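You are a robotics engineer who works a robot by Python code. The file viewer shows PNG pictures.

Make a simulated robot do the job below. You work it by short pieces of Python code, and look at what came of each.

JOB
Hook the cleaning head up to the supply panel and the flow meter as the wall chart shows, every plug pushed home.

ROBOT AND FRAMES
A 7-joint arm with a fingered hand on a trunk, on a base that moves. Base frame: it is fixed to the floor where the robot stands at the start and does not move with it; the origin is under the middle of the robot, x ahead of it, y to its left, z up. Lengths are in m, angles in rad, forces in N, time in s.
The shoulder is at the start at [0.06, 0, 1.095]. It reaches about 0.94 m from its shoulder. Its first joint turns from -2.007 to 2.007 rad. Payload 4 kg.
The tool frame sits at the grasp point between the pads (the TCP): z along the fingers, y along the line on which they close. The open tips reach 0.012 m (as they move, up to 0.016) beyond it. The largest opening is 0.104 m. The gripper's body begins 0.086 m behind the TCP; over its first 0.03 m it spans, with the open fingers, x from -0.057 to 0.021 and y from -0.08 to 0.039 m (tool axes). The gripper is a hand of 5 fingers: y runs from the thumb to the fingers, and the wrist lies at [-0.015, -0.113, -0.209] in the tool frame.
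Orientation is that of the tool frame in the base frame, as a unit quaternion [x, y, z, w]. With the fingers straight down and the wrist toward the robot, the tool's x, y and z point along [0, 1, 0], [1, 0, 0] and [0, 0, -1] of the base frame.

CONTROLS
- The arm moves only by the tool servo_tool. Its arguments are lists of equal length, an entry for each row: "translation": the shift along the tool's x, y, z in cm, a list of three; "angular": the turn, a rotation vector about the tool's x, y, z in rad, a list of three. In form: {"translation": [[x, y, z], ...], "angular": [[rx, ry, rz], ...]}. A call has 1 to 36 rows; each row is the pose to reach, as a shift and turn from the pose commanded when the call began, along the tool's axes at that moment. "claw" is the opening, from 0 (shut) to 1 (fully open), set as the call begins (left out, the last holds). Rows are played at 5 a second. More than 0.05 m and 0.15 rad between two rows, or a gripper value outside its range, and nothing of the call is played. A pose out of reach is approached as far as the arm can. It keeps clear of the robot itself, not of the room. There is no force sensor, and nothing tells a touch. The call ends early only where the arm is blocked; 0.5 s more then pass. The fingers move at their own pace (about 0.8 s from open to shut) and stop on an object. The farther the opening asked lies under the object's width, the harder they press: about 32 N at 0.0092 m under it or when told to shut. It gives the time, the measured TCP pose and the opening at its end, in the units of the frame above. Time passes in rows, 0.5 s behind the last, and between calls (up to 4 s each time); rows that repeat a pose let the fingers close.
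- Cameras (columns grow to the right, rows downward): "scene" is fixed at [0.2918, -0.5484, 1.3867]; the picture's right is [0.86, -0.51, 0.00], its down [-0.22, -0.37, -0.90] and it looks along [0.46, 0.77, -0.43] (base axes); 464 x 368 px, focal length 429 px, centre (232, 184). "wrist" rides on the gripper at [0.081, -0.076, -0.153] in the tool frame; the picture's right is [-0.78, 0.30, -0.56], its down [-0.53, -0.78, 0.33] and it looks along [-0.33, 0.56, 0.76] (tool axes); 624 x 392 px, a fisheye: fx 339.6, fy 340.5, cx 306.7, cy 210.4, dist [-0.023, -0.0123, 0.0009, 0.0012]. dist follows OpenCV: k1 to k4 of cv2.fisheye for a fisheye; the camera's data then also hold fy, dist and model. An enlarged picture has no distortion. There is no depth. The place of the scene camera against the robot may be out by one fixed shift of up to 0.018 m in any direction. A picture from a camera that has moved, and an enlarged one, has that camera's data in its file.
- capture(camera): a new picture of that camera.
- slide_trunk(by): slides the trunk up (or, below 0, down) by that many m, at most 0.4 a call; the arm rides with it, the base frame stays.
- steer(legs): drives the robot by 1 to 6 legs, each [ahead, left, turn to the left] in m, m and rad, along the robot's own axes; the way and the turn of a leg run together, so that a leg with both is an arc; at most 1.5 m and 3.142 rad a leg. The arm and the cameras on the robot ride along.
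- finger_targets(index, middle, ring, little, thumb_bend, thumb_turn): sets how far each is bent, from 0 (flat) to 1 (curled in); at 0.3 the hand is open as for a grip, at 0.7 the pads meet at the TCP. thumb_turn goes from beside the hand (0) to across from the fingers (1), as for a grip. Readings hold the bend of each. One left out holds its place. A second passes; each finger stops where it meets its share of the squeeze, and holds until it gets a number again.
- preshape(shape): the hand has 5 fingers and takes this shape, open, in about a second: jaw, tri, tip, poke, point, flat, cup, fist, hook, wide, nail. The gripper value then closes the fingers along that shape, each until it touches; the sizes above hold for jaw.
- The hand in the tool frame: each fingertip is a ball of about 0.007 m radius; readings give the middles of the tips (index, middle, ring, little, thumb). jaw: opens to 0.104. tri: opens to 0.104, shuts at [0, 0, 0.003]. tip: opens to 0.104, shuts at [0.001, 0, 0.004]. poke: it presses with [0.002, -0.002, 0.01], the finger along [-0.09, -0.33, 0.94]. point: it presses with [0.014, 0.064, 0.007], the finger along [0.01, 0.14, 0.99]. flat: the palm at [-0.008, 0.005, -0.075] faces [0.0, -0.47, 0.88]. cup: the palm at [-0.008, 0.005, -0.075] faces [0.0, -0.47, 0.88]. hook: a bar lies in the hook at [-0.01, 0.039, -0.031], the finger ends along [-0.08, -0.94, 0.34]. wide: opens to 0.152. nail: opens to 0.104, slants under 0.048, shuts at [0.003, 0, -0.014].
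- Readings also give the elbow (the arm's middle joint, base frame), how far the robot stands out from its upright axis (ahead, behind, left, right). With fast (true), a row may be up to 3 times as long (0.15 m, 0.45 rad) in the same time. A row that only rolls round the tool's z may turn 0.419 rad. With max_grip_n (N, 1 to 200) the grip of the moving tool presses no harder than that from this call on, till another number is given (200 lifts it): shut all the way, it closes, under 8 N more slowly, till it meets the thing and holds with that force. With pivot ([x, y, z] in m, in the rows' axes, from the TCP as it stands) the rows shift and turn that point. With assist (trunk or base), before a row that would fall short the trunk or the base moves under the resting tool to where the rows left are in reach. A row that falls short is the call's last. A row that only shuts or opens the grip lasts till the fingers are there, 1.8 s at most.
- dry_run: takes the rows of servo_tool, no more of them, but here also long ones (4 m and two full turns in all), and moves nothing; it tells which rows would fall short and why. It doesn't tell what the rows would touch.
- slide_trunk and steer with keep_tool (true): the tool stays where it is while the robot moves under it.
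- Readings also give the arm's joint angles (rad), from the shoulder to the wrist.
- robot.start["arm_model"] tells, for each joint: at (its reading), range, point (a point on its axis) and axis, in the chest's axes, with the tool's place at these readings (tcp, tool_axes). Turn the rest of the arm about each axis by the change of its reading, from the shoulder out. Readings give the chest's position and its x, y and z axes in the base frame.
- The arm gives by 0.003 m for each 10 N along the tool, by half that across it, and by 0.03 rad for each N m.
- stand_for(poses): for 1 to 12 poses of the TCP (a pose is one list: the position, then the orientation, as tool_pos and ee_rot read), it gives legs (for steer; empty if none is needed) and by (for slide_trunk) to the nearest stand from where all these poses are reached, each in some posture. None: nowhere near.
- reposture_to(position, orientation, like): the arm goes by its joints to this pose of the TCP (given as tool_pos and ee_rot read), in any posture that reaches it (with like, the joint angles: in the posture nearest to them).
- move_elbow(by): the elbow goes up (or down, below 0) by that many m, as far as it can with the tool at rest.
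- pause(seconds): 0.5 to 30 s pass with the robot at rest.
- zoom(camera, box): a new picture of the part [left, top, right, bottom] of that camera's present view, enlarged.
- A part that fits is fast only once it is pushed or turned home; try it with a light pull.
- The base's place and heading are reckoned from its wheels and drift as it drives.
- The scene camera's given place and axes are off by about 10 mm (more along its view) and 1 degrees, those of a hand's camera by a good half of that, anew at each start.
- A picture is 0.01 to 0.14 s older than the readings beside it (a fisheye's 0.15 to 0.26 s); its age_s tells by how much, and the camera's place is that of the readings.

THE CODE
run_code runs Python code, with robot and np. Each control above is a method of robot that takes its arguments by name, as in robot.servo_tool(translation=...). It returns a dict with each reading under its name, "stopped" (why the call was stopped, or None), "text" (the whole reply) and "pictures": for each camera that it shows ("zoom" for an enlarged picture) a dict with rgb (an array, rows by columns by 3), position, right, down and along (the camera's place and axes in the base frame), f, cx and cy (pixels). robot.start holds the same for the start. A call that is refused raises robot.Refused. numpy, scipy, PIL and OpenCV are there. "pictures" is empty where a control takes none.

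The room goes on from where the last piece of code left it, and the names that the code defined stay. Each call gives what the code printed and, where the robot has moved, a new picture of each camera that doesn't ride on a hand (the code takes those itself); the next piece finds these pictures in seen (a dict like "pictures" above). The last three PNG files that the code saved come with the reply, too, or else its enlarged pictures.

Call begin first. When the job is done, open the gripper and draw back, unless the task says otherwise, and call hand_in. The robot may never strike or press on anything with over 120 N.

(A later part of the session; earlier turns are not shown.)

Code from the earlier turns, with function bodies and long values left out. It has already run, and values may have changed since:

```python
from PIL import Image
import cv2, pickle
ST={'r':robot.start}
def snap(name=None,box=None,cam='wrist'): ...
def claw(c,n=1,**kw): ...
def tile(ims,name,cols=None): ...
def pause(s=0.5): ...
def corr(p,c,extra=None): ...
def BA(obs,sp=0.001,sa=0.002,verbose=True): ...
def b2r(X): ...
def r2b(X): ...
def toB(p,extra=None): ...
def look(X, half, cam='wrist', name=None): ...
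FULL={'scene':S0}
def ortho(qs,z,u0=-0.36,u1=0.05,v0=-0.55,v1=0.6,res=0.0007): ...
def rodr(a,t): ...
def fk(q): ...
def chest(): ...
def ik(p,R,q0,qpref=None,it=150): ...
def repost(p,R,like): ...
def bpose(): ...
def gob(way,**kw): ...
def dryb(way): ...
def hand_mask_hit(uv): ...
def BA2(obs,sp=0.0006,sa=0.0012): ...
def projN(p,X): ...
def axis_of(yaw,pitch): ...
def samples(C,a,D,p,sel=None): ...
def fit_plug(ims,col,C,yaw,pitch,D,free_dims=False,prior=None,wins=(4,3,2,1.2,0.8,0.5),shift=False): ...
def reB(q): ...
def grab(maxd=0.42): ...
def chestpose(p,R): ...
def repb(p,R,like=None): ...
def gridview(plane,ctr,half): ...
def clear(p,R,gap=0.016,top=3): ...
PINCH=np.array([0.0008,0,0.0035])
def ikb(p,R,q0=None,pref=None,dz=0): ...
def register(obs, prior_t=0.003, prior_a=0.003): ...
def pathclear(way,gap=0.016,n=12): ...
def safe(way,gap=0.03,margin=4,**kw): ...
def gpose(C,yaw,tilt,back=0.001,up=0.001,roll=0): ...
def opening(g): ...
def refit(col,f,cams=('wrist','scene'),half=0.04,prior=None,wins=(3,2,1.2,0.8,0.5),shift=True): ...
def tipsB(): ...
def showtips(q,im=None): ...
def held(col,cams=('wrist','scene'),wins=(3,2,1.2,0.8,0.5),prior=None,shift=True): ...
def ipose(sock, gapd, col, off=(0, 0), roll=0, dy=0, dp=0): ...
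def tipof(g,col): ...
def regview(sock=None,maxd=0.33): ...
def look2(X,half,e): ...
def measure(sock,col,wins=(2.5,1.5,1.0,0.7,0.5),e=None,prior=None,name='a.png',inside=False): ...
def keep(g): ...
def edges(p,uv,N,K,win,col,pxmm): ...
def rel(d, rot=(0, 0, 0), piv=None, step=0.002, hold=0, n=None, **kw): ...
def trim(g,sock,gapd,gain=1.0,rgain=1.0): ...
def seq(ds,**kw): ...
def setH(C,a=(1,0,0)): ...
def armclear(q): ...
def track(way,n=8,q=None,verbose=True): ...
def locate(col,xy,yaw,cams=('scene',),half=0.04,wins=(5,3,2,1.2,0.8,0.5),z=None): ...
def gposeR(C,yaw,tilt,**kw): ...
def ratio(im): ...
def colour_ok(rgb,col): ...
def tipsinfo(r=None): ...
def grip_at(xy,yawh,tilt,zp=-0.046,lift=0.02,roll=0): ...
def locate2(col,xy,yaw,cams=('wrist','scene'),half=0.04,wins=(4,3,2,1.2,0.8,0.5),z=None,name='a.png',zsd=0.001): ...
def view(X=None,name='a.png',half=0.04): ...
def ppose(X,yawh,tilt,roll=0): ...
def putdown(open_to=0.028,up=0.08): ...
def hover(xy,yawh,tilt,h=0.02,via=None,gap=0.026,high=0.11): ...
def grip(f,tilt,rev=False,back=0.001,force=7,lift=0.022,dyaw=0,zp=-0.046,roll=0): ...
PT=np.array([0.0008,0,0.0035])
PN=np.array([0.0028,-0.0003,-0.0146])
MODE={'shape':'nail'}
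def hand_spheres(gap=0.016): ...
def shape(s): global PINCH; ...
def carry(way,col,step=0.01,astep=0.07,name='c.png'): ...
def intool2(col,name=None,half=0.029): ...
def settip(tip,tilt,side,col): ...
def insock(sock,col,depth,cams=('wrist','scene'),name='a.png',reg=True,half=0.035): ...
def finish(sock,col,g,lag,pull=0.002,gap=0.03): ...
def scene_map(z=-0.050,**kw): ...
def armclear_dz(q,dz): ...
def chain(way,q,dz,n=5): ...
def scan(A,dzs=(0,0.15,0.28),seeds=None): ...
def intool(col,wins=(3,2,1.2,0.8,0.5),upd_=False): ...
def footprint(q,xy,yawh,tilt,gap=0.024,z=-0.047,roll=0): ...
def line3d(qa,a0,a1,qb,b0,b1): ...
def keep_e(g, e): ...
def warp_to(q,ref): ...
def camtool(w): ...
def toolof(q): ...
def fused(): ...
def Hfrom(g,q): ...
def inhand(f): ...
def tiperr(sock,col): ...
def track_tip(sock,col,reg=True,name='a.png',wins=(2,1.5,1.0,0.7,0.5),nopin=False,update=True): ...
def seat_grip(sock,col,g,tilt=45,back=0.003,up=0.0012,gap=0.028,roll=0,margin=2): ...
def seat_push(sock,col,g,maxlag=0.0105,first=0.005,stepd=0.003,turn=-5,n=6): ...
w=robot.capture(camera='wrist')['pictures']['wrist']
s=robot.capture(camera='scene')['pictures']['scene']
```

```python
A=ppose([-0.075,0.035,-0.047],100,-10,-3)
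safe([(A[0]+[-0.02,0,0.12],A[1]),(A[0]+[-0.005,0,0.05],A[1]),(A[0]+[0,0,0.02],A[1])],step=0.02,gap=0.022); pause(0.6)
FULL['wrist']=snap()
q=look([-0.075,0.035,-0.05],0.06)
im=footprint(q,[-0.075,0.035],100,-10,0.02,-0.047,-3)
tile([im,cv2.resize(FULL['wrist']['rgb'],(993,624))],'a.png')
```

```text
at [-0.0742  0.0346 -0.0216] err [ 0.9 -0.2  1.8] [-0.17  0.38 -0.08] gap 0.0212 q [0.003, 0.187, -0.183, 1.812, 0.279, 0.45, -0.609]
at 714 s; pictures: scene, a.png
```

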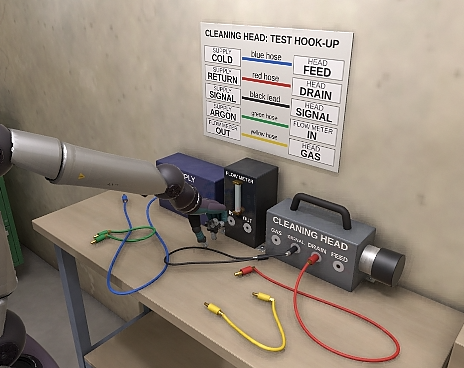

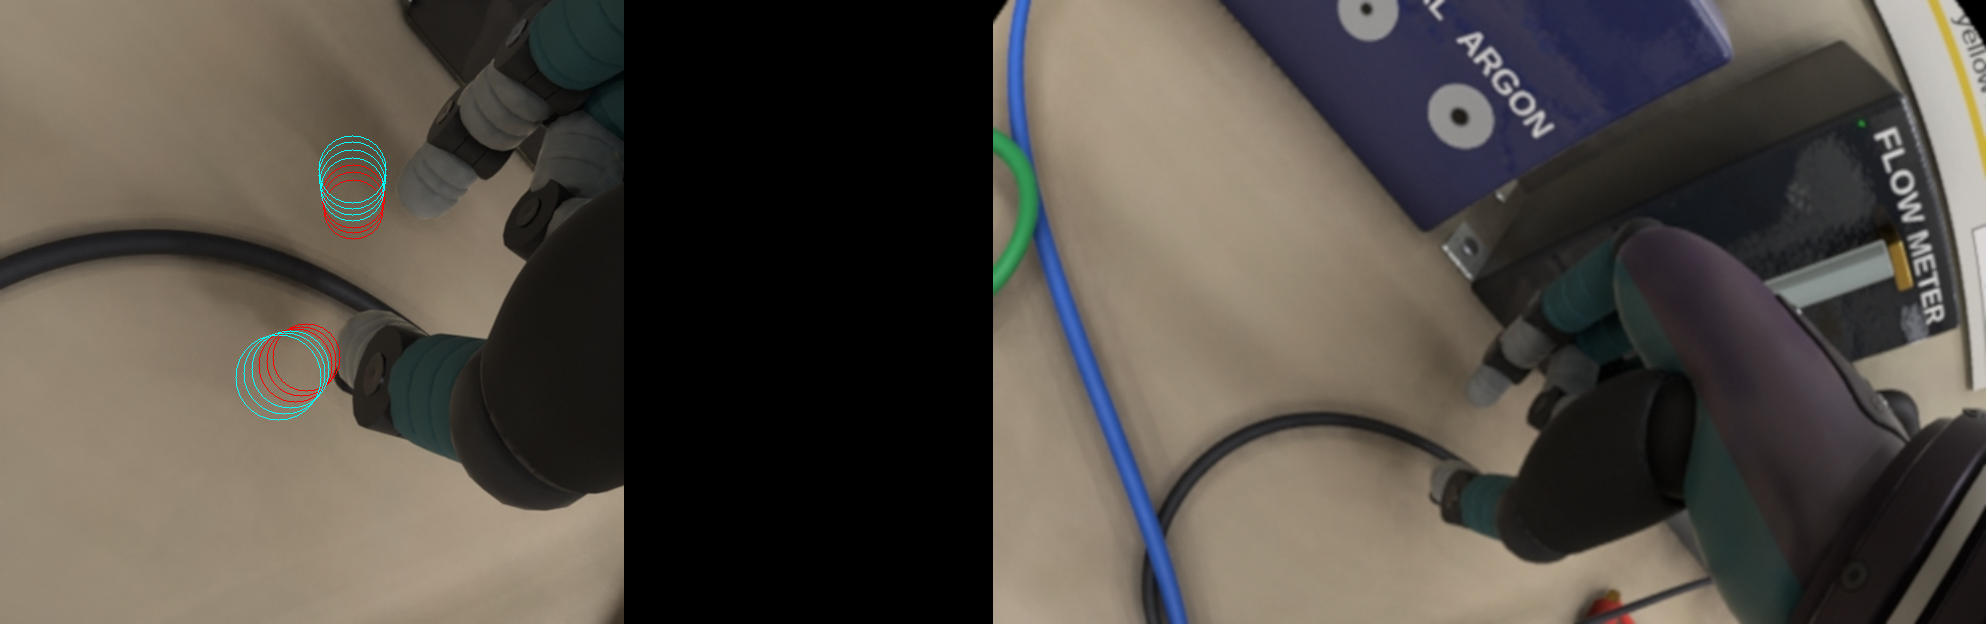

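```python
A=ppose([-0.076,0.035,-0.047],100,-10,-3)
gob((A[0]+[0,0,0.008],A[1]),step=0.008); pause(0.5); d=A[0]-bpose()[0]
rel([d[0]*0.6,d[1]*0.6,-0.009+0.5*(d[2]+0.008)],n=3)
claw(0,5,max_grip_n=7); pause(0.5); print(tipsinfo(),bpose()[0]+bpose()[1]@PINCH)
view()
```

```text
at [-0.0785  0.0344 -0.0345] err [-2.4 -0.3  0.9] [-0.09  0.29 -0.07] gap 0.0212 q [0.016, 0.195, -0.169, 1.847, 0.305, 0.408, -0.639]
moved [ 2.   0.2 -5.9] asked [ 1.3  0.2 -9.5] rot [-0.1 -0.1  0. ] gap 0.0217 [  0.4  17.9   4.4  -1.  -20.5   3.5]
gap 0.0000 tips [ 3.8  1.2  3.9 -1.1 -4.7  3.3] [-0.0772  0.0338 -0.0443]
at 719 s; pictures: scene, a.png
```

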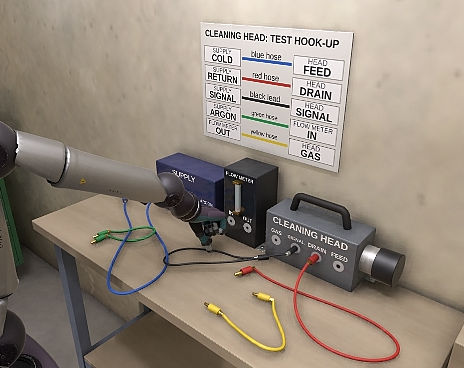

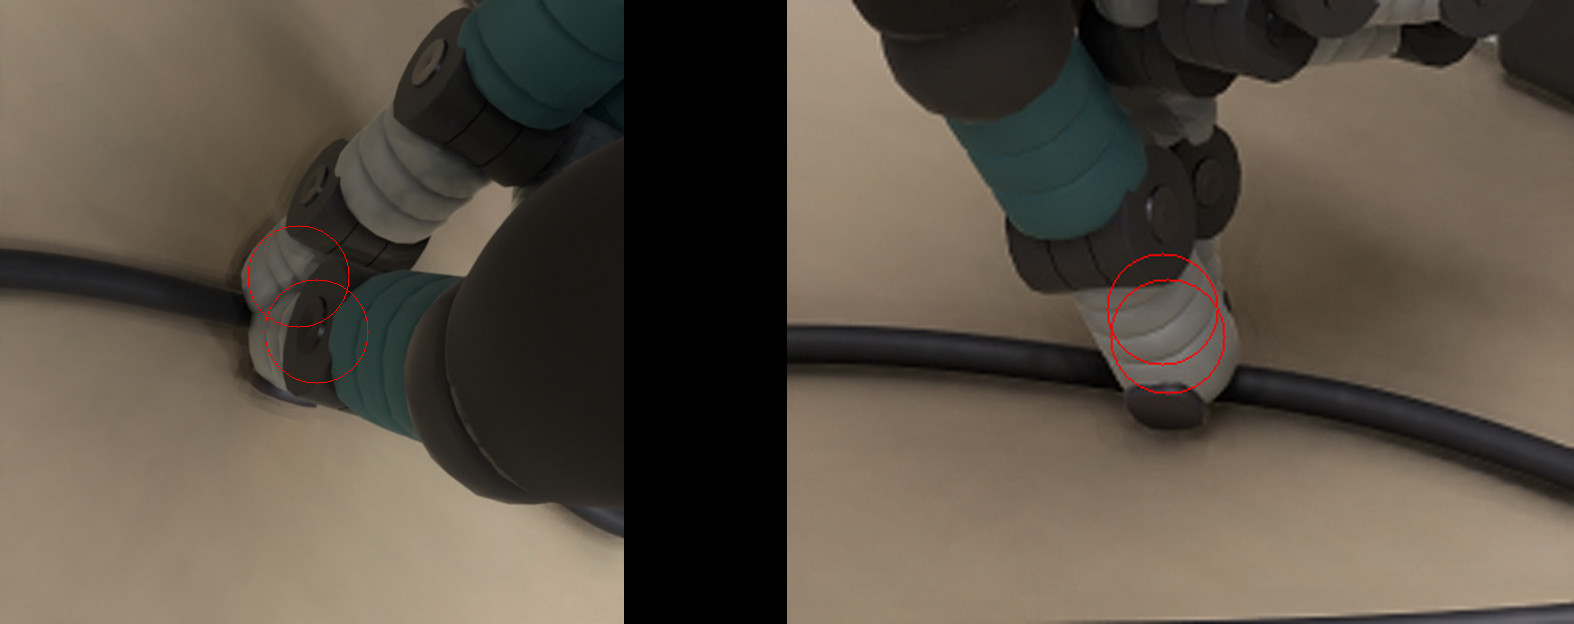

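```python
rel([0,0,0.003],n=2); 
p,R=bpose(); X=p+R@PINCH
rel([-0.03,0.03,0],[0,0,np.radians(15)],X,step=0.005); pause(0.5)
print(bpose()[0]+bpose()[1]@PINCH)
view(half=0.06)
snap('s.png',[120,200,330,330],'scene');
```

```text
moved [0.2 0.6 0. ] asked [0. 0. 3.] rot [0. 0. 0.] gap 0.0 [ 3.8  1.2  3.9 -1.1 -4.7  3.3]
moved [-27.7  29.1  -0.7] asked [-29.9  30.    0. ] rot [ 0.1 -0.4 14.9] gap 0.0 [ 1.5  2.   4.1 -2.6 -3.3  3.2]
[-0.1049  0.0636 -0.045 ]
at 723 s; pictures: scene, a.png, s.png
```

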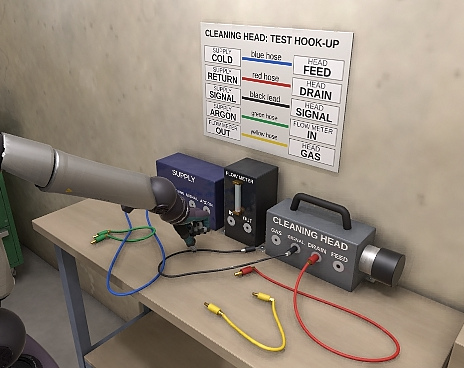

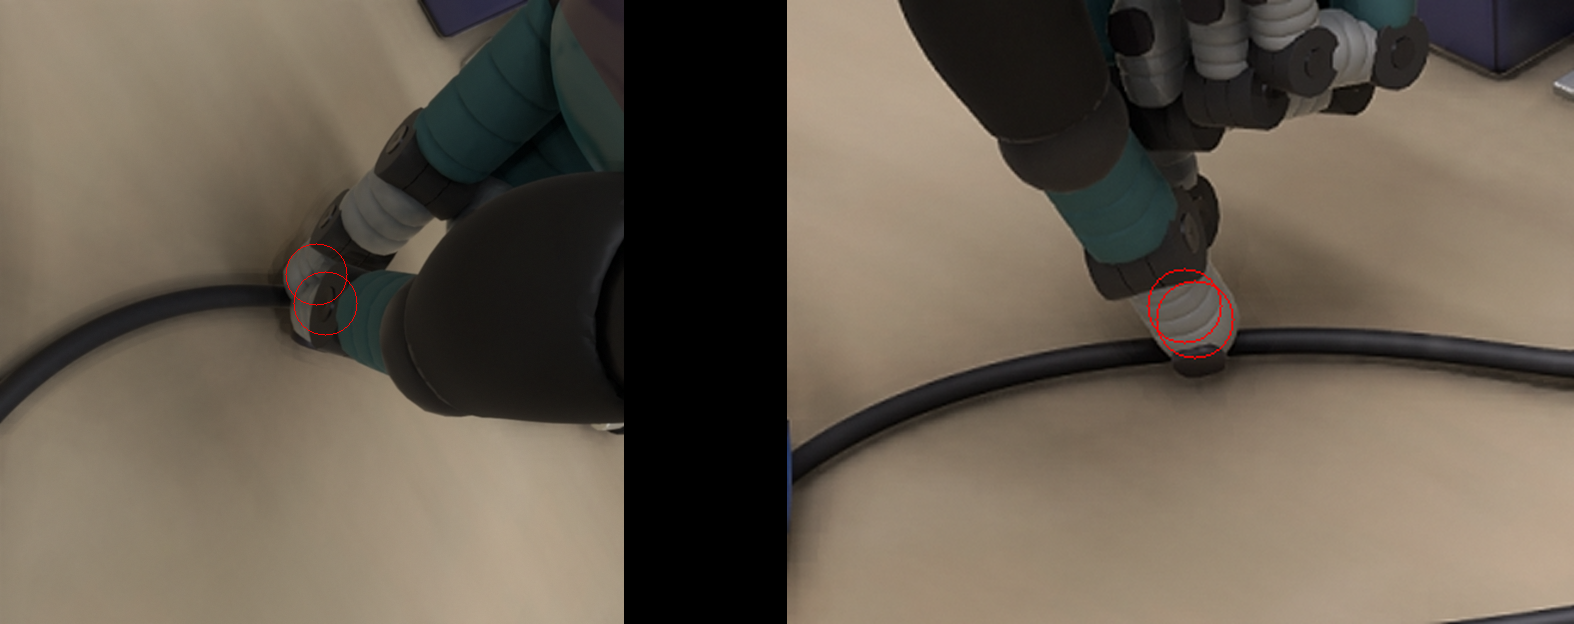

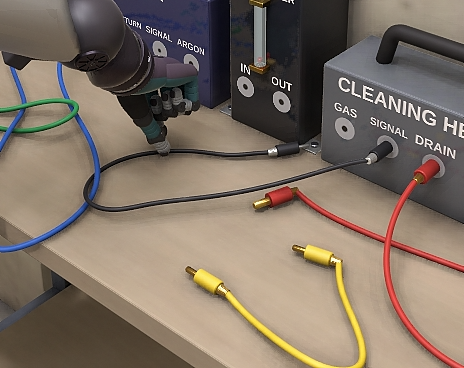

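```python
rel([0,0,0.002],n=2); 
p,R=bpose(); X=p+R@PINCH
rel([-0.05,0.035,0],[0,0,np.radians(20)],X,step=0.005); pause(0.5)
print(bpose()[0]+bpose()[1]@PINCH,ST['r']['joint angles'])
view(half=0.06)
snap('s.png',[90,190,300,320],'scene');
```

```text
moved [0.5 1.1 1.3] asked [0. 0. 2.] rot [ 0.1  0.1 -0. ] gap 0.0 [ 1.5  2.   4.1 -3.  -3.1  2.8]
moved [-52.9  35.8  -0.1] asked [-49.9  35.   -0. ] rot [-0.3  0.3 20.3] gap 0.0 [ 6.  -1.5  3.  -2.6 -0.7  3.8]
[-0.1574  0.1003 -0.044 ] [0.265, 0.052, 0.049, 2.019, 0.817, 0.695, -1.609]
at 727 s; pictures: scene, a.png, s.png
```

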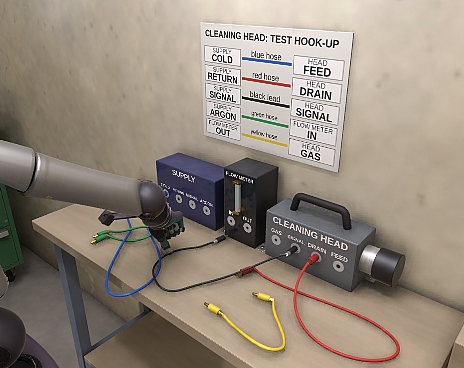

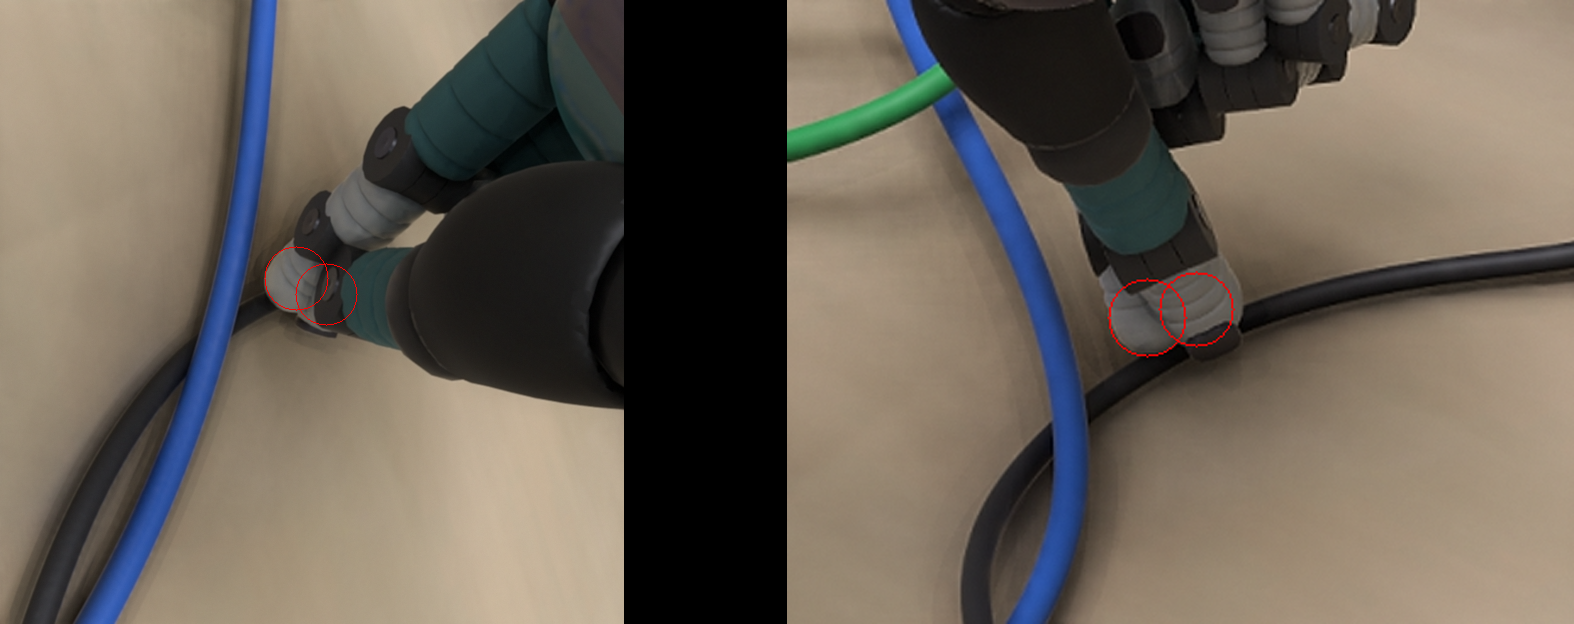

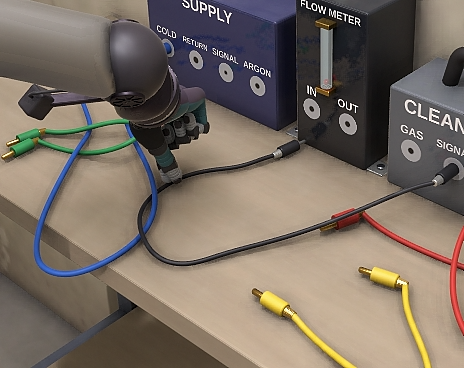

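```python
claw(opening(0.016),3); rel([0.005,0,0.06],step=0.012)
A=ppose([-0.12,0.06,0.09],110,0); safe(A,step=0.02); pause(0.8)
FULL['wrist']=snap()
Image.fromarray(ortho([toB(snap(None,[100,215,240,326],'scene')),toB(snap(None,[180,215,320,326],'scene')),toB(snap(None,[70,175,240,310],'scene'))],-0.052,u0=-0.34,u1=0.02,v0=-0.25,v1=0.35,res=0.0006)).save('m.png')
Image.fromarray(ortho([toB(FULL['wrist'])],-0.052,u0=-0.34,u1=0.02,v0=-0.25,v1=0.35,res=0.0006)).save('m2.png')
```

```text
moved [ 4.7 -1.3 60.4] asked [ 5.  0. 60.] rot [0. 0. 0.] gap 0.0128 [ -0.3  14.6   3.8  -0.1 -15.9   4.1]
at [-0.1203  0.0595  0.0905] err [-0.6  0.2 -3. ] [ 0.    0.   -0.47] gap 0.0129 q [0.269, 0.051, 0.019, 1.606, 0.421, 0.969, -0.744]
at 733 s; pictures: scene, m.png, m2.png
```

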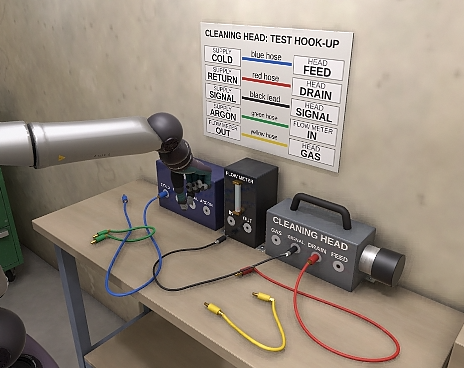

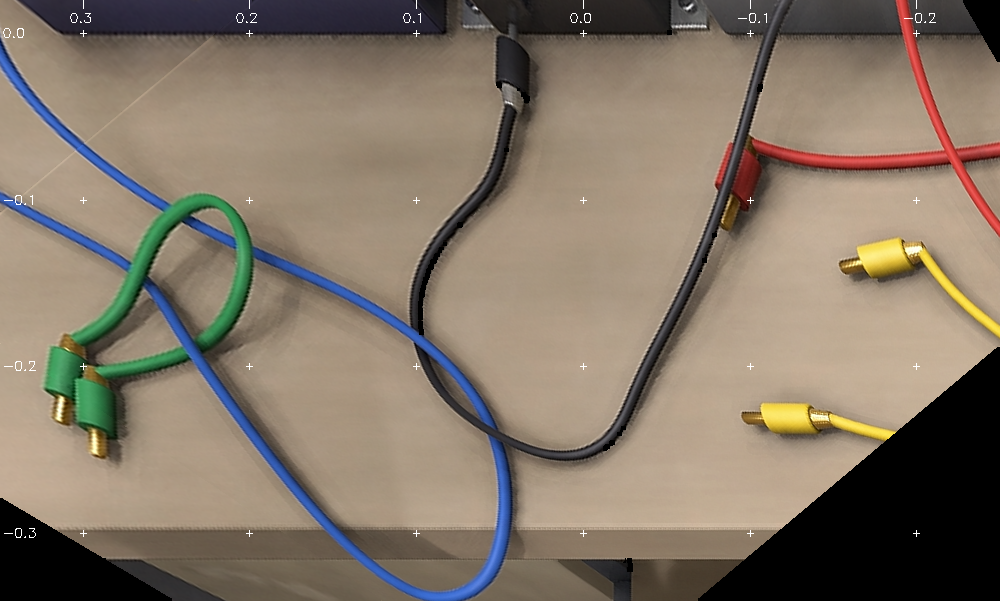

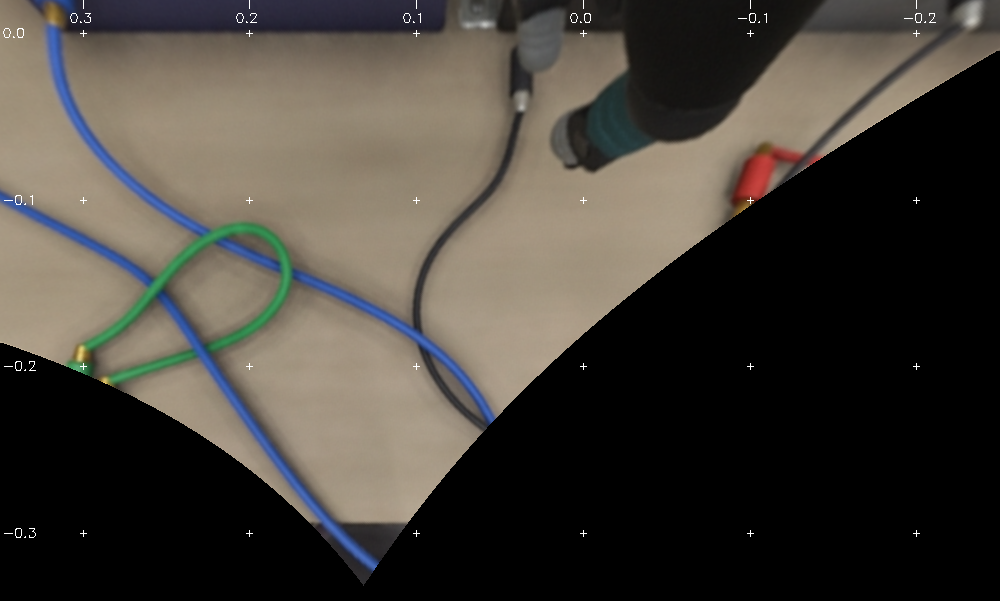

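```python
for X in [(-0.075,0.047),(-0.085,0.051)]:
  for yaw,tilt,roll in [(-20,20,0),(-20,30,0),(-10,25,0),(-10,30,0),(0,30,0),(-20,35,0)]:
    A=ppose(np.r_[X,-0.046],yaw,tilt,roll)
    print(X,yaw,tilt,roll,clear(*A,0.02,5))
A=ppose([-0.078,0.048,-0.046],-15,28)
way=[ppose([-0.16,0.06,0.10],70,10),ppose([-0.16,0.06,0.10],30,20),ppose([-0.15,0.06,0.08],-15,28),(A[0]+[-0.01,0,0.05],A[1]),(A[0]+[0,0,0.02],A[1])]
print(pathclear(way,0.02),dryb(way)); track(way)
```

```text
(-0.075, 0.047) -20 20 0 [(0.6, 'table', 'index'), (1.0, 'table', 'thumb'), (23.4, 'table', 'ring'), (23.9, 'table', 'mid'), (28.2, 'supply', 'cam')]
(-0.075, 0.047) -20 30 0 [(0.8, 'table', 'index'), (0.8, 'table', 'thumb'), (16.0, 'table', 'ring'), (18.9, 'table', 'little'), (19.8, 'table', 'mid')]
(-0.075, 0.047) -10 25 0 [(0.7, 'table', 'index'), (0.9, 'table', 'thumb'), (19.8, 'table', 'ring'), (22.0, 'table', 'mid'), (24.4, 'table', 'little')]
(-0.075, 0.047) -10 30 0 [(0.8, 'table', 'index'), (0.8, 'table', 'thumb'), (16.0, 'table', 'ring'), (18.9, 'table', 'little'), (19.8, 'table', 'mid')]
(-0.075, 0.047) 0 30 0 [(0.8, 'table', 'index'), (0.8, 'table', 'thumb'), (16.0, 'table', 'ring'), (18.9, 'table', 'little'), (19.8, 'table', 'mid')]
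(-0.075, 0.047) -20 35 0 [(0.8, 'table', 'index'), (0.8, 'table', 'thumb'), (12.1, 'table', 'ring'), (13.3, 'table', 'little'), (17.5, 'table', 'mid')]
(-0.085, 0.051) -20 20 0 [(0.6, 'table', 'index'), (1.0, 'table', 'thumb'), (23.4, 'table', 'ring'), (23.9, 'table', 'mid'), (29.7, 'table', 'little')]
(-0.085, 0.051) -20 30 0 [(0.8, 'table', 'index'), (0.8, 'table', 'thumb'), (16.0, 'table', 'ring'), (18.9, 'table', 'little'), (19.8, 'table', 'mid')]
(-0.085, 0.051) -10 25 0 [(0.7, 'table', 'index'), (0.9, 'table', 'thumb'), (19.8, 'table', 'ring'), (22.0, 'table', 'mid'), (24.4, 'table', 'little')]
(-0.085, 0.051) -10 30 0 [(0.8, 'table', 'index'), (0.8, 'table', 'thumb'), (16.0, 'table', 'ring'), (18.9, 'table', 'little'), (19.8, 'table', 'mid')]
(-0.085, 0.051) 0 30 0 [(0.8, 'table', 'index'), (0.8, 'table', 'thumb'), (16.0, 'table', 'ring'), (18.9, 'table', 'little'), (19.8, 'table', 'mid')]
(-0.085, 0.051) -20 35 0 [(0.8, 'table', 'index'), (0.8, 'table', 'thumb'), (12.1, 'table', 'ring'), (13.3, 'table', 'little'), (17.5, 'table', 'mid')]
(20.7, 'table', 'index') every row is in reach
[ 0.3  -0.15  0.12  1.78  0.07  0.84  0.2 ] 0.0 (222, 'table', 'upper')
[ 0.48 -0.2   0.45  1.84 -0.39  0.9   1.3 ] 0.0 (222, 'table', 'upper')
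[ 0.43  0.08  0.76  1.72 -0.85  1.45  2.47] 0.0 (222, 'table', 'upper')
[ 0.36  0.35  0.71  1.69 -1.04  1.39  2.64] 0.0 (135, 'supply', 'fore')
[ 0.33  0.42  0.7   1.7  -1.09  1.36  2.71] 0.0 (114, 'supply', 'fore')
at 733 s; pictures: scene
```

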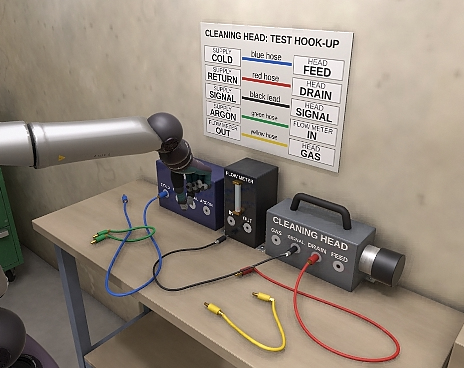

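```python
claw(opening(0.022),2,max_grip_n=200)
A=ppose([-0.078,0.048,-0.046],-12,22)
way=[ppose([-0.16,0.06,0.10],70,10),ppose([-0.16,0.06,0.10],30,20),ppose([-0.15,0.06,0.08],-12,22),(A[0]+[-0.01,0,0.05],A[1]),(A[0]+[0,0,0.02],A[1])]
safe(way,step=0.025,gap=0.022); pause(0.6)
FULL['wrist']=snap()
q=look([-0.075,0.048,-0.05],0.06)
im=footprint(q,[-0.078,0.048],-12,22,0.02,-0.046,0)
tile([im,cv2.resize(FULL['wrist']['rgb'],(993,624))],'a.png')
```

```text
at [-0.0778  0.048  -0.0214] err [ 2.2 -0.4  1.7] [-0.05 -0.05  0.18] gap 0.0173 q [-1.033, 1.337, -1.902, 1.646, 0.881, 1.265, 1.213]
at 746 s; pictures: scene, a.png
```

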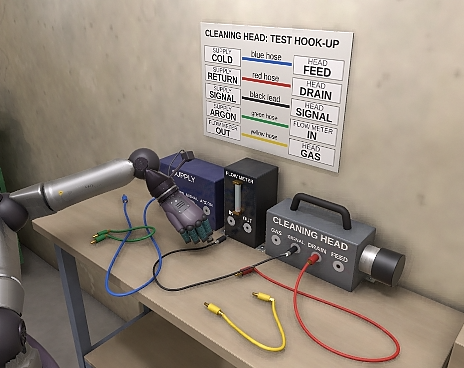

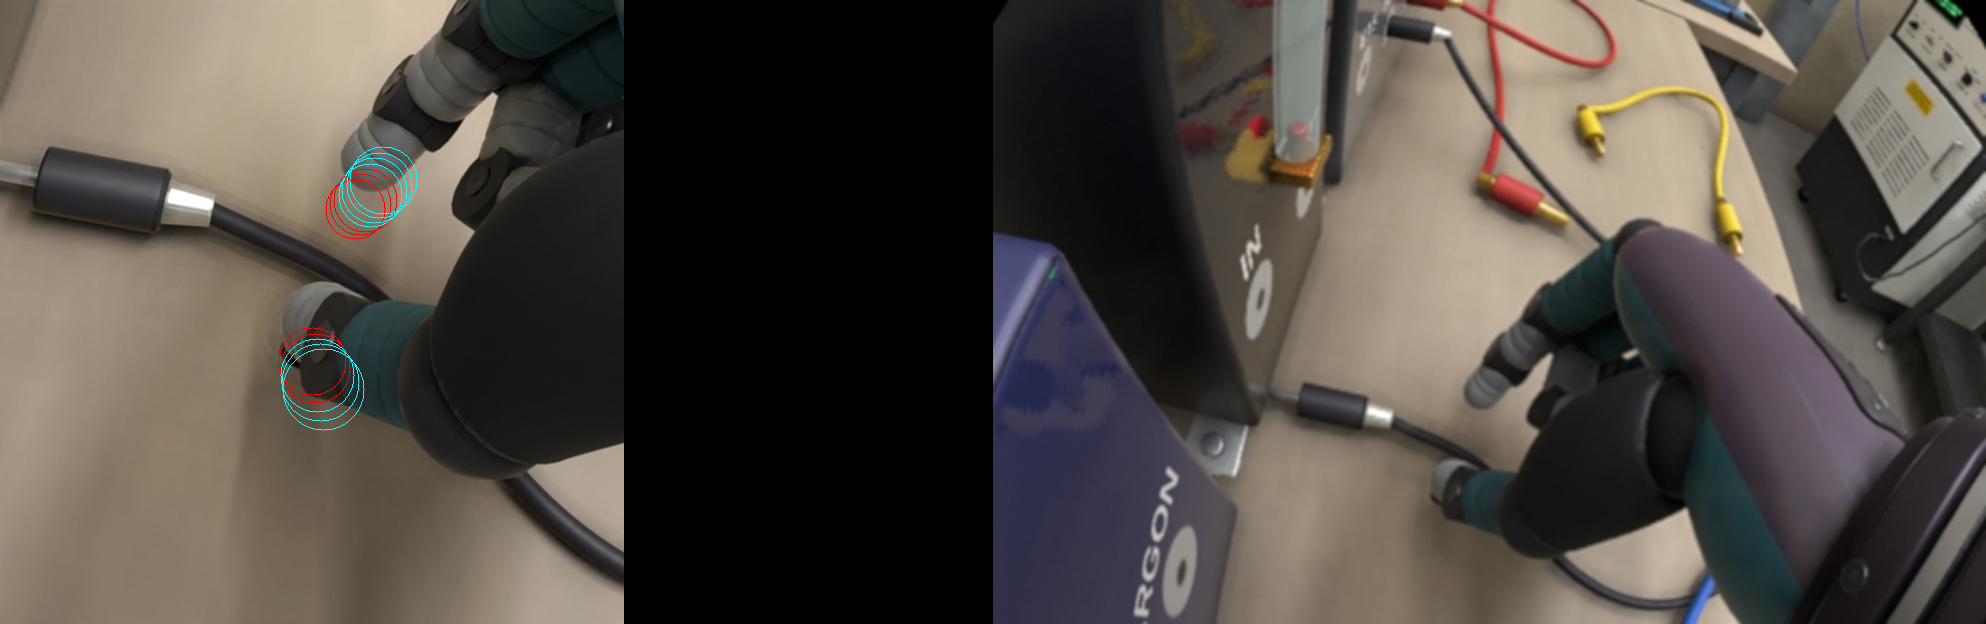

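```python
f=locate2('k',[-0.025,0.038],0,cams=('wrist',))
MODE['shape']='nail'; PINCH=PN
for tilt in (14,18,22):
  for roll in (0,5,-5):
    A=ppose(np.r_[f['C'][:2]-[0.001,0],-0.047],np.degrees(f['yaw']),tilt,roll)
    print(tilt,roll,clear(*A,0.026,6))
MODE['shape']='tip'; PINCH=PT
```

```text
plug [-0.026   0.0379 -0.0476] [-0.8 -0.1] [38] [ 0. -0.]
14 0 [(-2.3, 'supply', 'cam'), (-0.4, 'table', 'index'), (-0.0, 'table', 'thumb'), (7.0, 'table', 'mid'), (8.5, 'table', 'ring'), (9.0, 'tube', 'index')]
14 5 [(-2.2, 'table', 'index'), (1.8, 'table', 'thumb'), (3.7, 'table', 'mid'), (4.2, 'supply', 'cam'), (5.9, 'table', 'ring'), (9.8, 'tube', 'index')]
14 -5 [(-10.0, 'supply', 'cam'), (-1.8, 'table', 'thumb'), (1.3, 'table', 'index'), (7.9, 'tube', 'index'), (9.4, 'table', 'mid'), (11.0, 'table', 'ring')]
18 0 [(-0.4, 'table', 'index'), (-0.1, 'table', 'thumb'), (0.3, 'supply', 'cam'), (5.8, 'table', 'mid'), (6.0, 'table', 'ring'), (12.9, 'table', 'little')]
18 5 [(-2.2, 'table', 'index'), (1.7, 'table', 'thumb'), (2.5, 'table', 'mid'), (3.4, 'table', 'ring'), (6.8, 'supply', 'cam'), (11.6, 'table', 'little')]
18 -5 [(-7.4, 'supply', 'cam'), (-1.9, 'table', 'thumb'), (1.3, 'table', 'index'), (8.3, 'table', 'mid'), (8.5, 'table', 'ring'), (12.0, 'tube', 'index')]
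22 0 [(-0.4, 'table', 'index'), (-0.1, 'table', 'thumb'), (3.0, 'supply', 'cam'), (3.4, 'table', 'ring'), (4.6, 'table', 'mid'), (9.1, 'table', 'little')]
22 5 [(-2.2, 'table', 'index'), (0.9, 'table', 'ring'), (1.4, 'table', 'mid'), (1.7, 'table', 'thumb'), (7.7, 'table', 'little'), (9.3, 'supply', 'cam')]
22 -5 [(-4.5, 'supply', 'cam'), (-1.9, 'table', 'thumb'), (1.4, 'table', 'index'), (6.0, 'table', 'ring'), (7.1, 'table', 'mid'), (10.4, 'table', 'little')]
at 746 s; pictures: a.png
```

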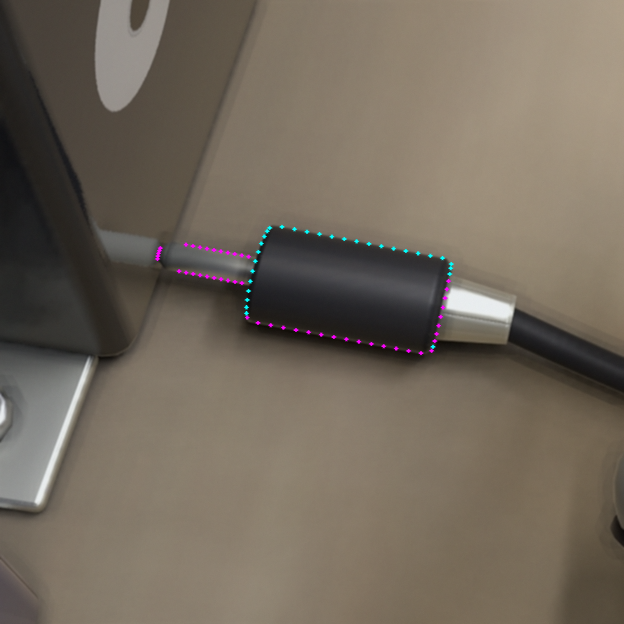

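```python
A=ppose([-0.070,0.0445,-0.046],-12,22); print(clear(*A,0.02,5))
gob((A[0]+[0,0,0.008],A[1]),step=0.008); pause(0.5); d=A[0]-bpose()[0]
rel([d[0]*0.6,d[1]*0.6,-0.0075+0.5*(d[2]+0.008)],n=3)
claw(0,5,max_grip_n=7); pause(0.5); print(tipsinfo(),bpose()[0]+bpose()[1]@PINCH)
rel([0,0,0.001],n=1)
rel([-0.03,0.015,0],step=0.005); pause(0.5)
view(half=0.06)
```

```text
[(0.6, 'table', 'index'), (1.0, 'table', 'thumb'), (22.0, 'table', 'ring'), (23.2, 'table', 'mid'), (27.6, 'table', 'little')]
at [-0.0731  0.0442 -0.0329] err [-1.1 -0.8  2.2] [-0.07 -0.04 -0.29] gap 0.0173 q [-1.025, 1.356, -1.878, 1.644, 0.894, 1.25, 1.232]
moved [-0.5  3.  -7.6] asked [ 0.6  0.5 -8.5] rot [ 0.1 -0.1  0.1] gap 0.0216 [  0.3  17.3   3.8  -0.4 -19.    3.5]
gap 0.0000 tips [ 3.6  0.8  2.1  0.2 -8.3  4.6] [-0.0719  0.0474 -0.0426]
moved [ 1.1 -0.5 -0.9] asked [0. 0. 1.] rot [0. 0. 0.] gap 0.0 [ 1.7 -1.6  2.9 -0.1 -7.   4.9]
moved [-29.8  13.8   0.6] asked [-30.  15.   0.] rot [-0.2 -0.2  0.1] gap 0.0 [ 1.7 -1.6  2.9  1.2 -6.3  4.8]
at 755 s; pictures: scene, a.png
```

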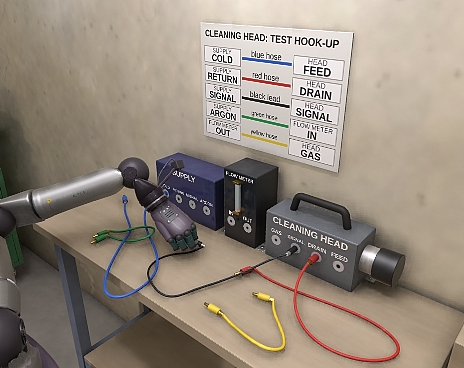

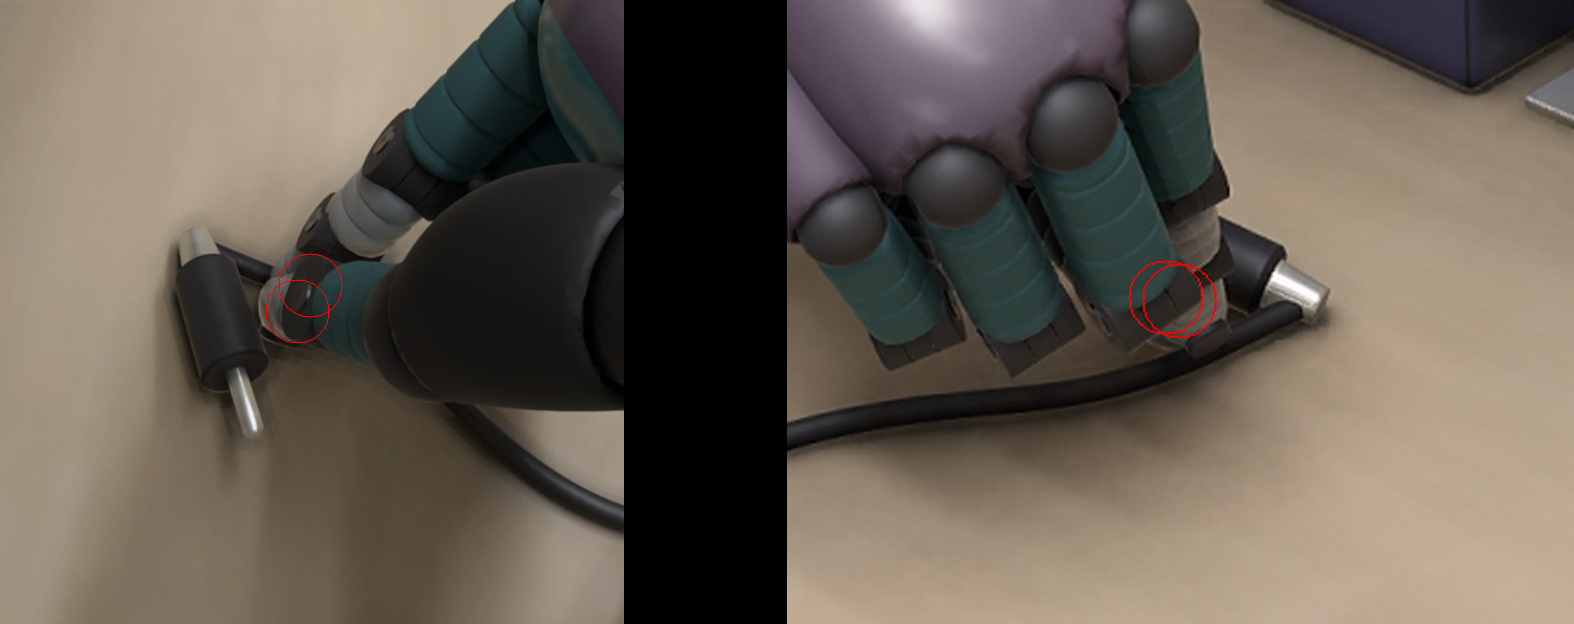

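```python
rel([0,0,0.004],n=2); claw(opening(0.008),3); rel([-0.005,0,0.04],step=0.008); pause(0.8)
view(np.array([-0.085,0.07,-0.048]),half=0.06)
```

```text
moved [-0.3 -2.   1.9] asked [0. 0. 4.] rot [ 0.   0.3 -0.1] gap 0.0 [ 1.7 -1.6  2.9 -0.8 -7.6  3.8]
moved [-5.8  0.5 41.2] asked [-5.  0. 40.] rot [0. 0. 0.] gap 0.0073 [  1.8  12.    4.2   0.1 -12.7   2.6]
at 764 s; pictures: scene, a.png
```

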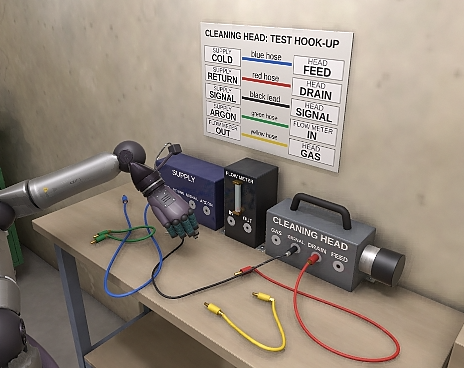

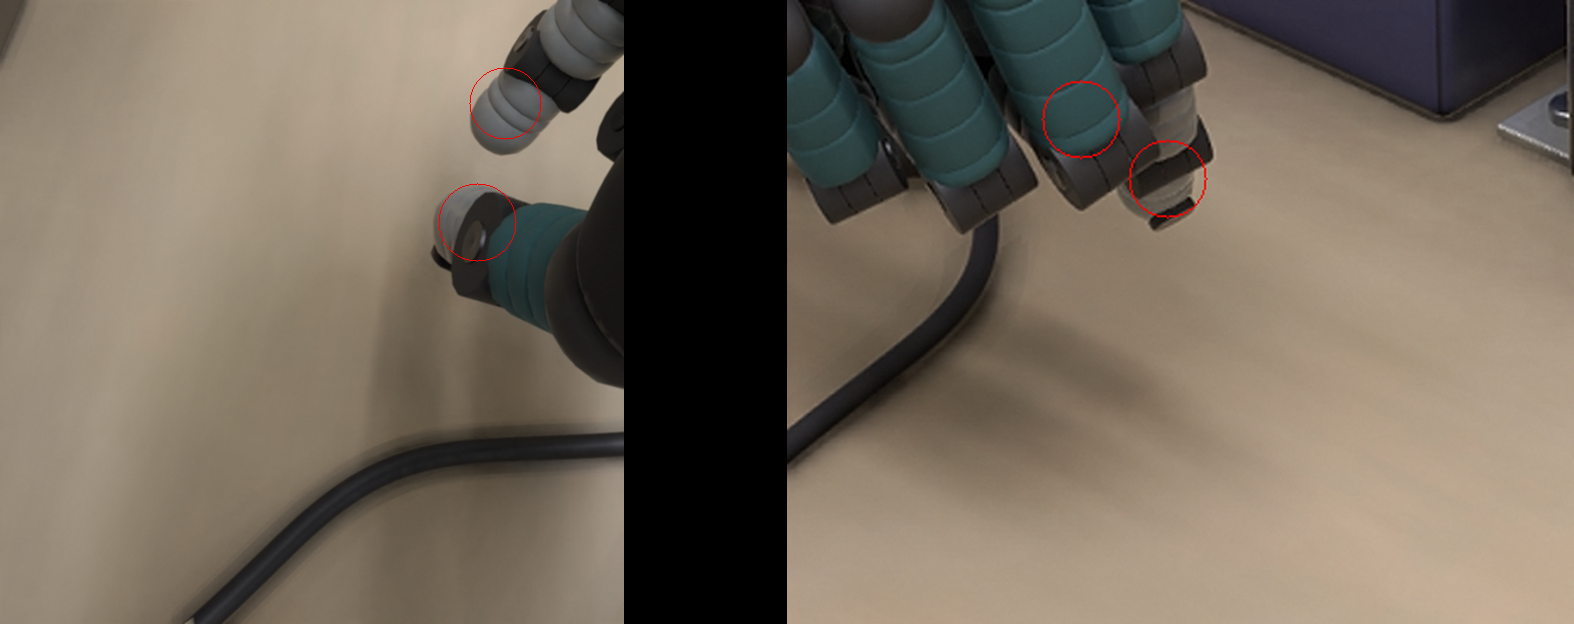

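```python
safe([ppose([-0.12,0.08,0.06],-5,22),ppose([-0.12,0.2,0.14],10,20)],step=0.025); pause(0.8)
FULL['wrist']=snap()
Image.fromarray(ortho([toB(snap(None,[100,215,240,326],'scene')),toB(snap(None,[180,215,320,326],'scene')),toB(snap(None,[70,175,240,310],'scene'))],-0.050,u0=-0.34,u1=0.02,v0=-0.25,v1=0.35,res=0.0006)).save('m.png')
Image.fromarray(FULL['wrist']['rgb']).resize((1248,784),Image.BICUBIC).save('w.png')
```

```text
at [-0.1219  0.2004  0.1396] err [-0.   0.7 -3.4] [-0.01  0.05  0.09] gap 0.0073 q [-1.319, 1.1, -2.138, 1.405, 0.731, 1.525, 1.038]
at 767 s; pictures: scene, m.png, w.png
```

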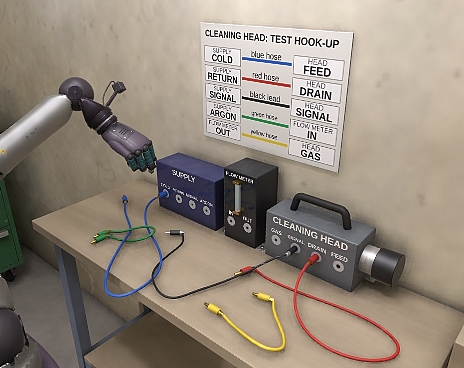

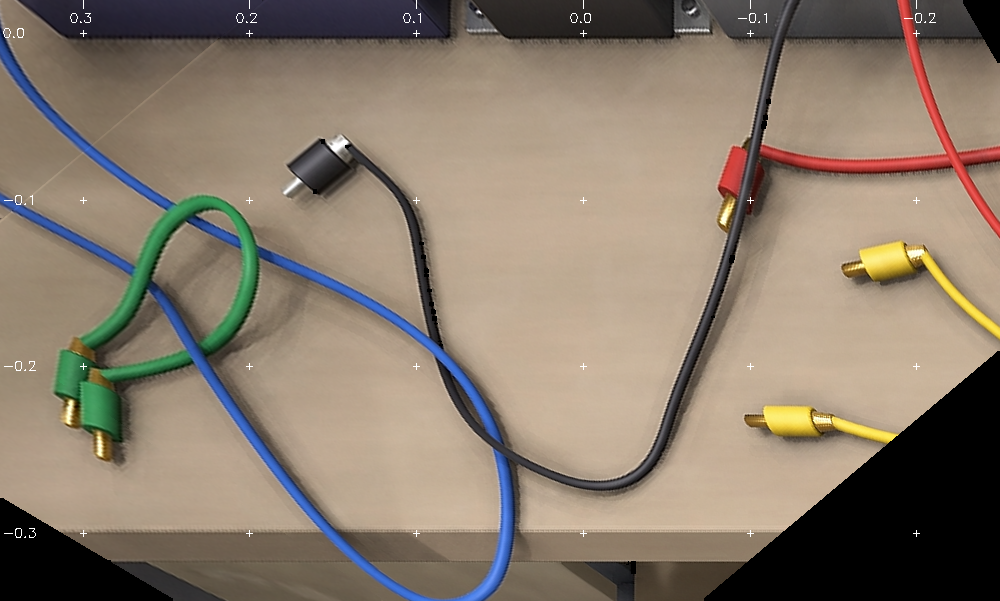

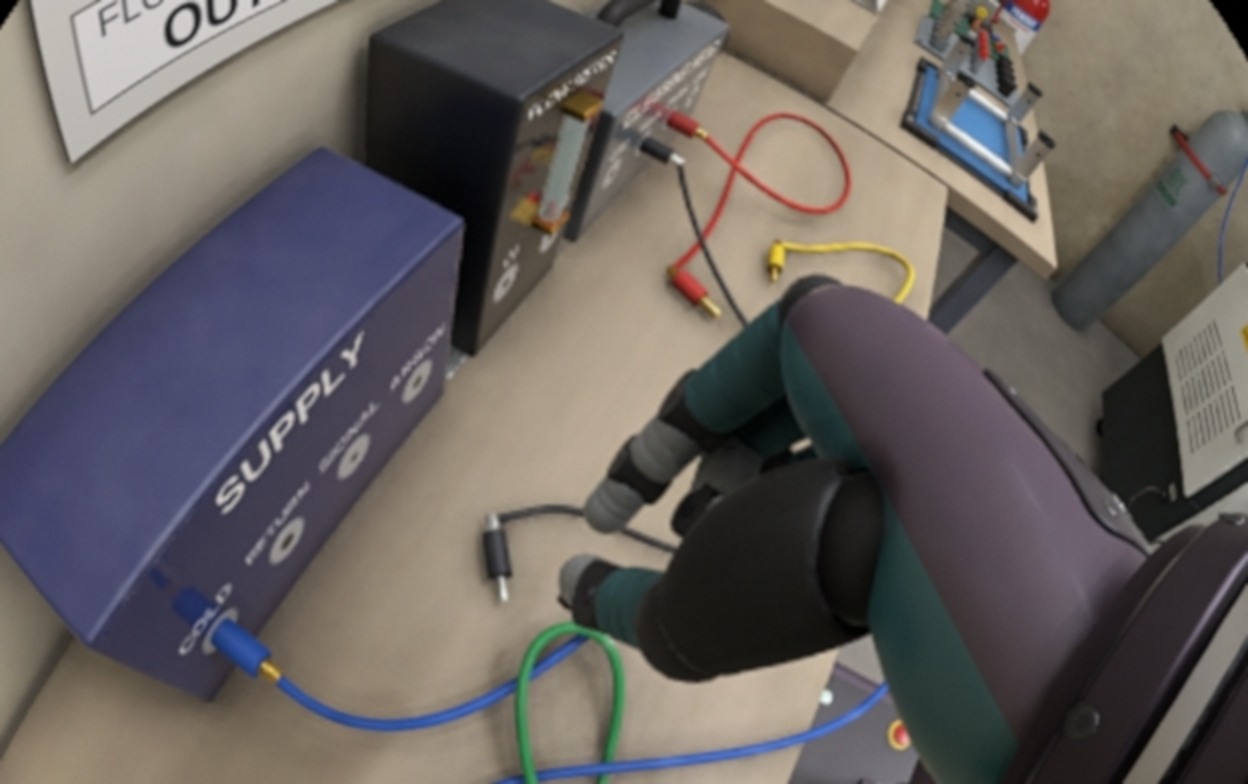

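```python
f=locate2('k',[-0.08,0.158],135,cams=('wrist','scene'),half=0.035)
for sh,P in (('nail',PN),('tip',PT)):
  MODE['shape']=sh; PINCH=P
  for tilt in (0,5,10,14):
    for roll in (0,-5):
      A=ppose(np.r_[f['C'][:2],-0.047],np.degrees(f['yaw']),tilt,roll)
      print(sh,tilt,roll,[c for c in clear(*A,0.026,12) if c[1]!='table'][:3])
MODE['shape']='tip'; PINCH=PT
```

```text
plug [-0.0815  0.1551 -0.0479] [129.8   0.3] [42, 29] [0.3 0.7 0.9 0.1]
nail 0 0 [(21.4, 'supply', 'little'), (24.6, 'supply', 'ring'), (35.0, 'supply', 'mid')]
nail 0 -5 [(26.0, 'supply', 'little'), (29.1, 'supply', 'ring'), (36.9, 'supply', 'mid')]
nail 5 0 [(17.8, 'supply', 'little'), (21.1, 'supply', 'ring'), (31.4, 'supply', 'mid')]
nail 5 -5 [(22.1, 'supply', 'little'), (25.3, 'supply', 'ring'), (35.8, 'supply', 'mid')]
nail 10 0 [(14.4, 'supply', 'little'), (17.7, 'supply', 'ring'), (28.0, 'supply', 'mid')]
nail 10 -5 [(18.4, 'supply', 'little'), (21.7, 'supply', 'ring'), (32.2, 'supply', 'mid')]
nail 14 0 [(12.0, 'supply', 'little'), (15.1, 'supply', 'ring'), (25.3, 'supply', 'mid')]
nail 14 -5 [(15.6, 'supply', 'little'), (19.0, 'supply', 'ring'), (29.4, 'supply', 'mid')]
tip 0 0 [(23.0, 'supply', 'little'), (26.1, 'supply', 'ring'), (36.5, 'supply', 'mid')]
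tip 0 -5 [(28.7, 'supply', 'little'), (31.8, 'supply', 'ring'), (39.7, 'supply', 'mid')]
tip 5 0 [(18.3, 'supply', 'little'), (21.6, 'supply', 'ring'), (31.9, 'supply', 'mid')]
tip 5 -5 [(23.8, 'supply', 'little'), (27.1, 'supply', 'ring'), (37.5, 'supply', 'mid')]
tip 10 0 [(13.9, 'supply', 'little'), (17.2, 'supply', 'ring'), (27.4, 'supply', 'mid')]
tip 10 -5 [(19.1, 'supply', 'little'), (22.4, 'supply', 'ring'), (32.9, 'supply', 'mid')]
tip 14 0 [(10.6, 'supply', 'little'), (13.8, 'supply', 'ring'), (23.9, 'supply', 'mid')]
tip 14 -5 [(15.5, 'supply', 'little'), (18.8, 'supply', 'ring'), (29.2, 'supply', 'mid')]
at 767 s; pictures: a.png
```

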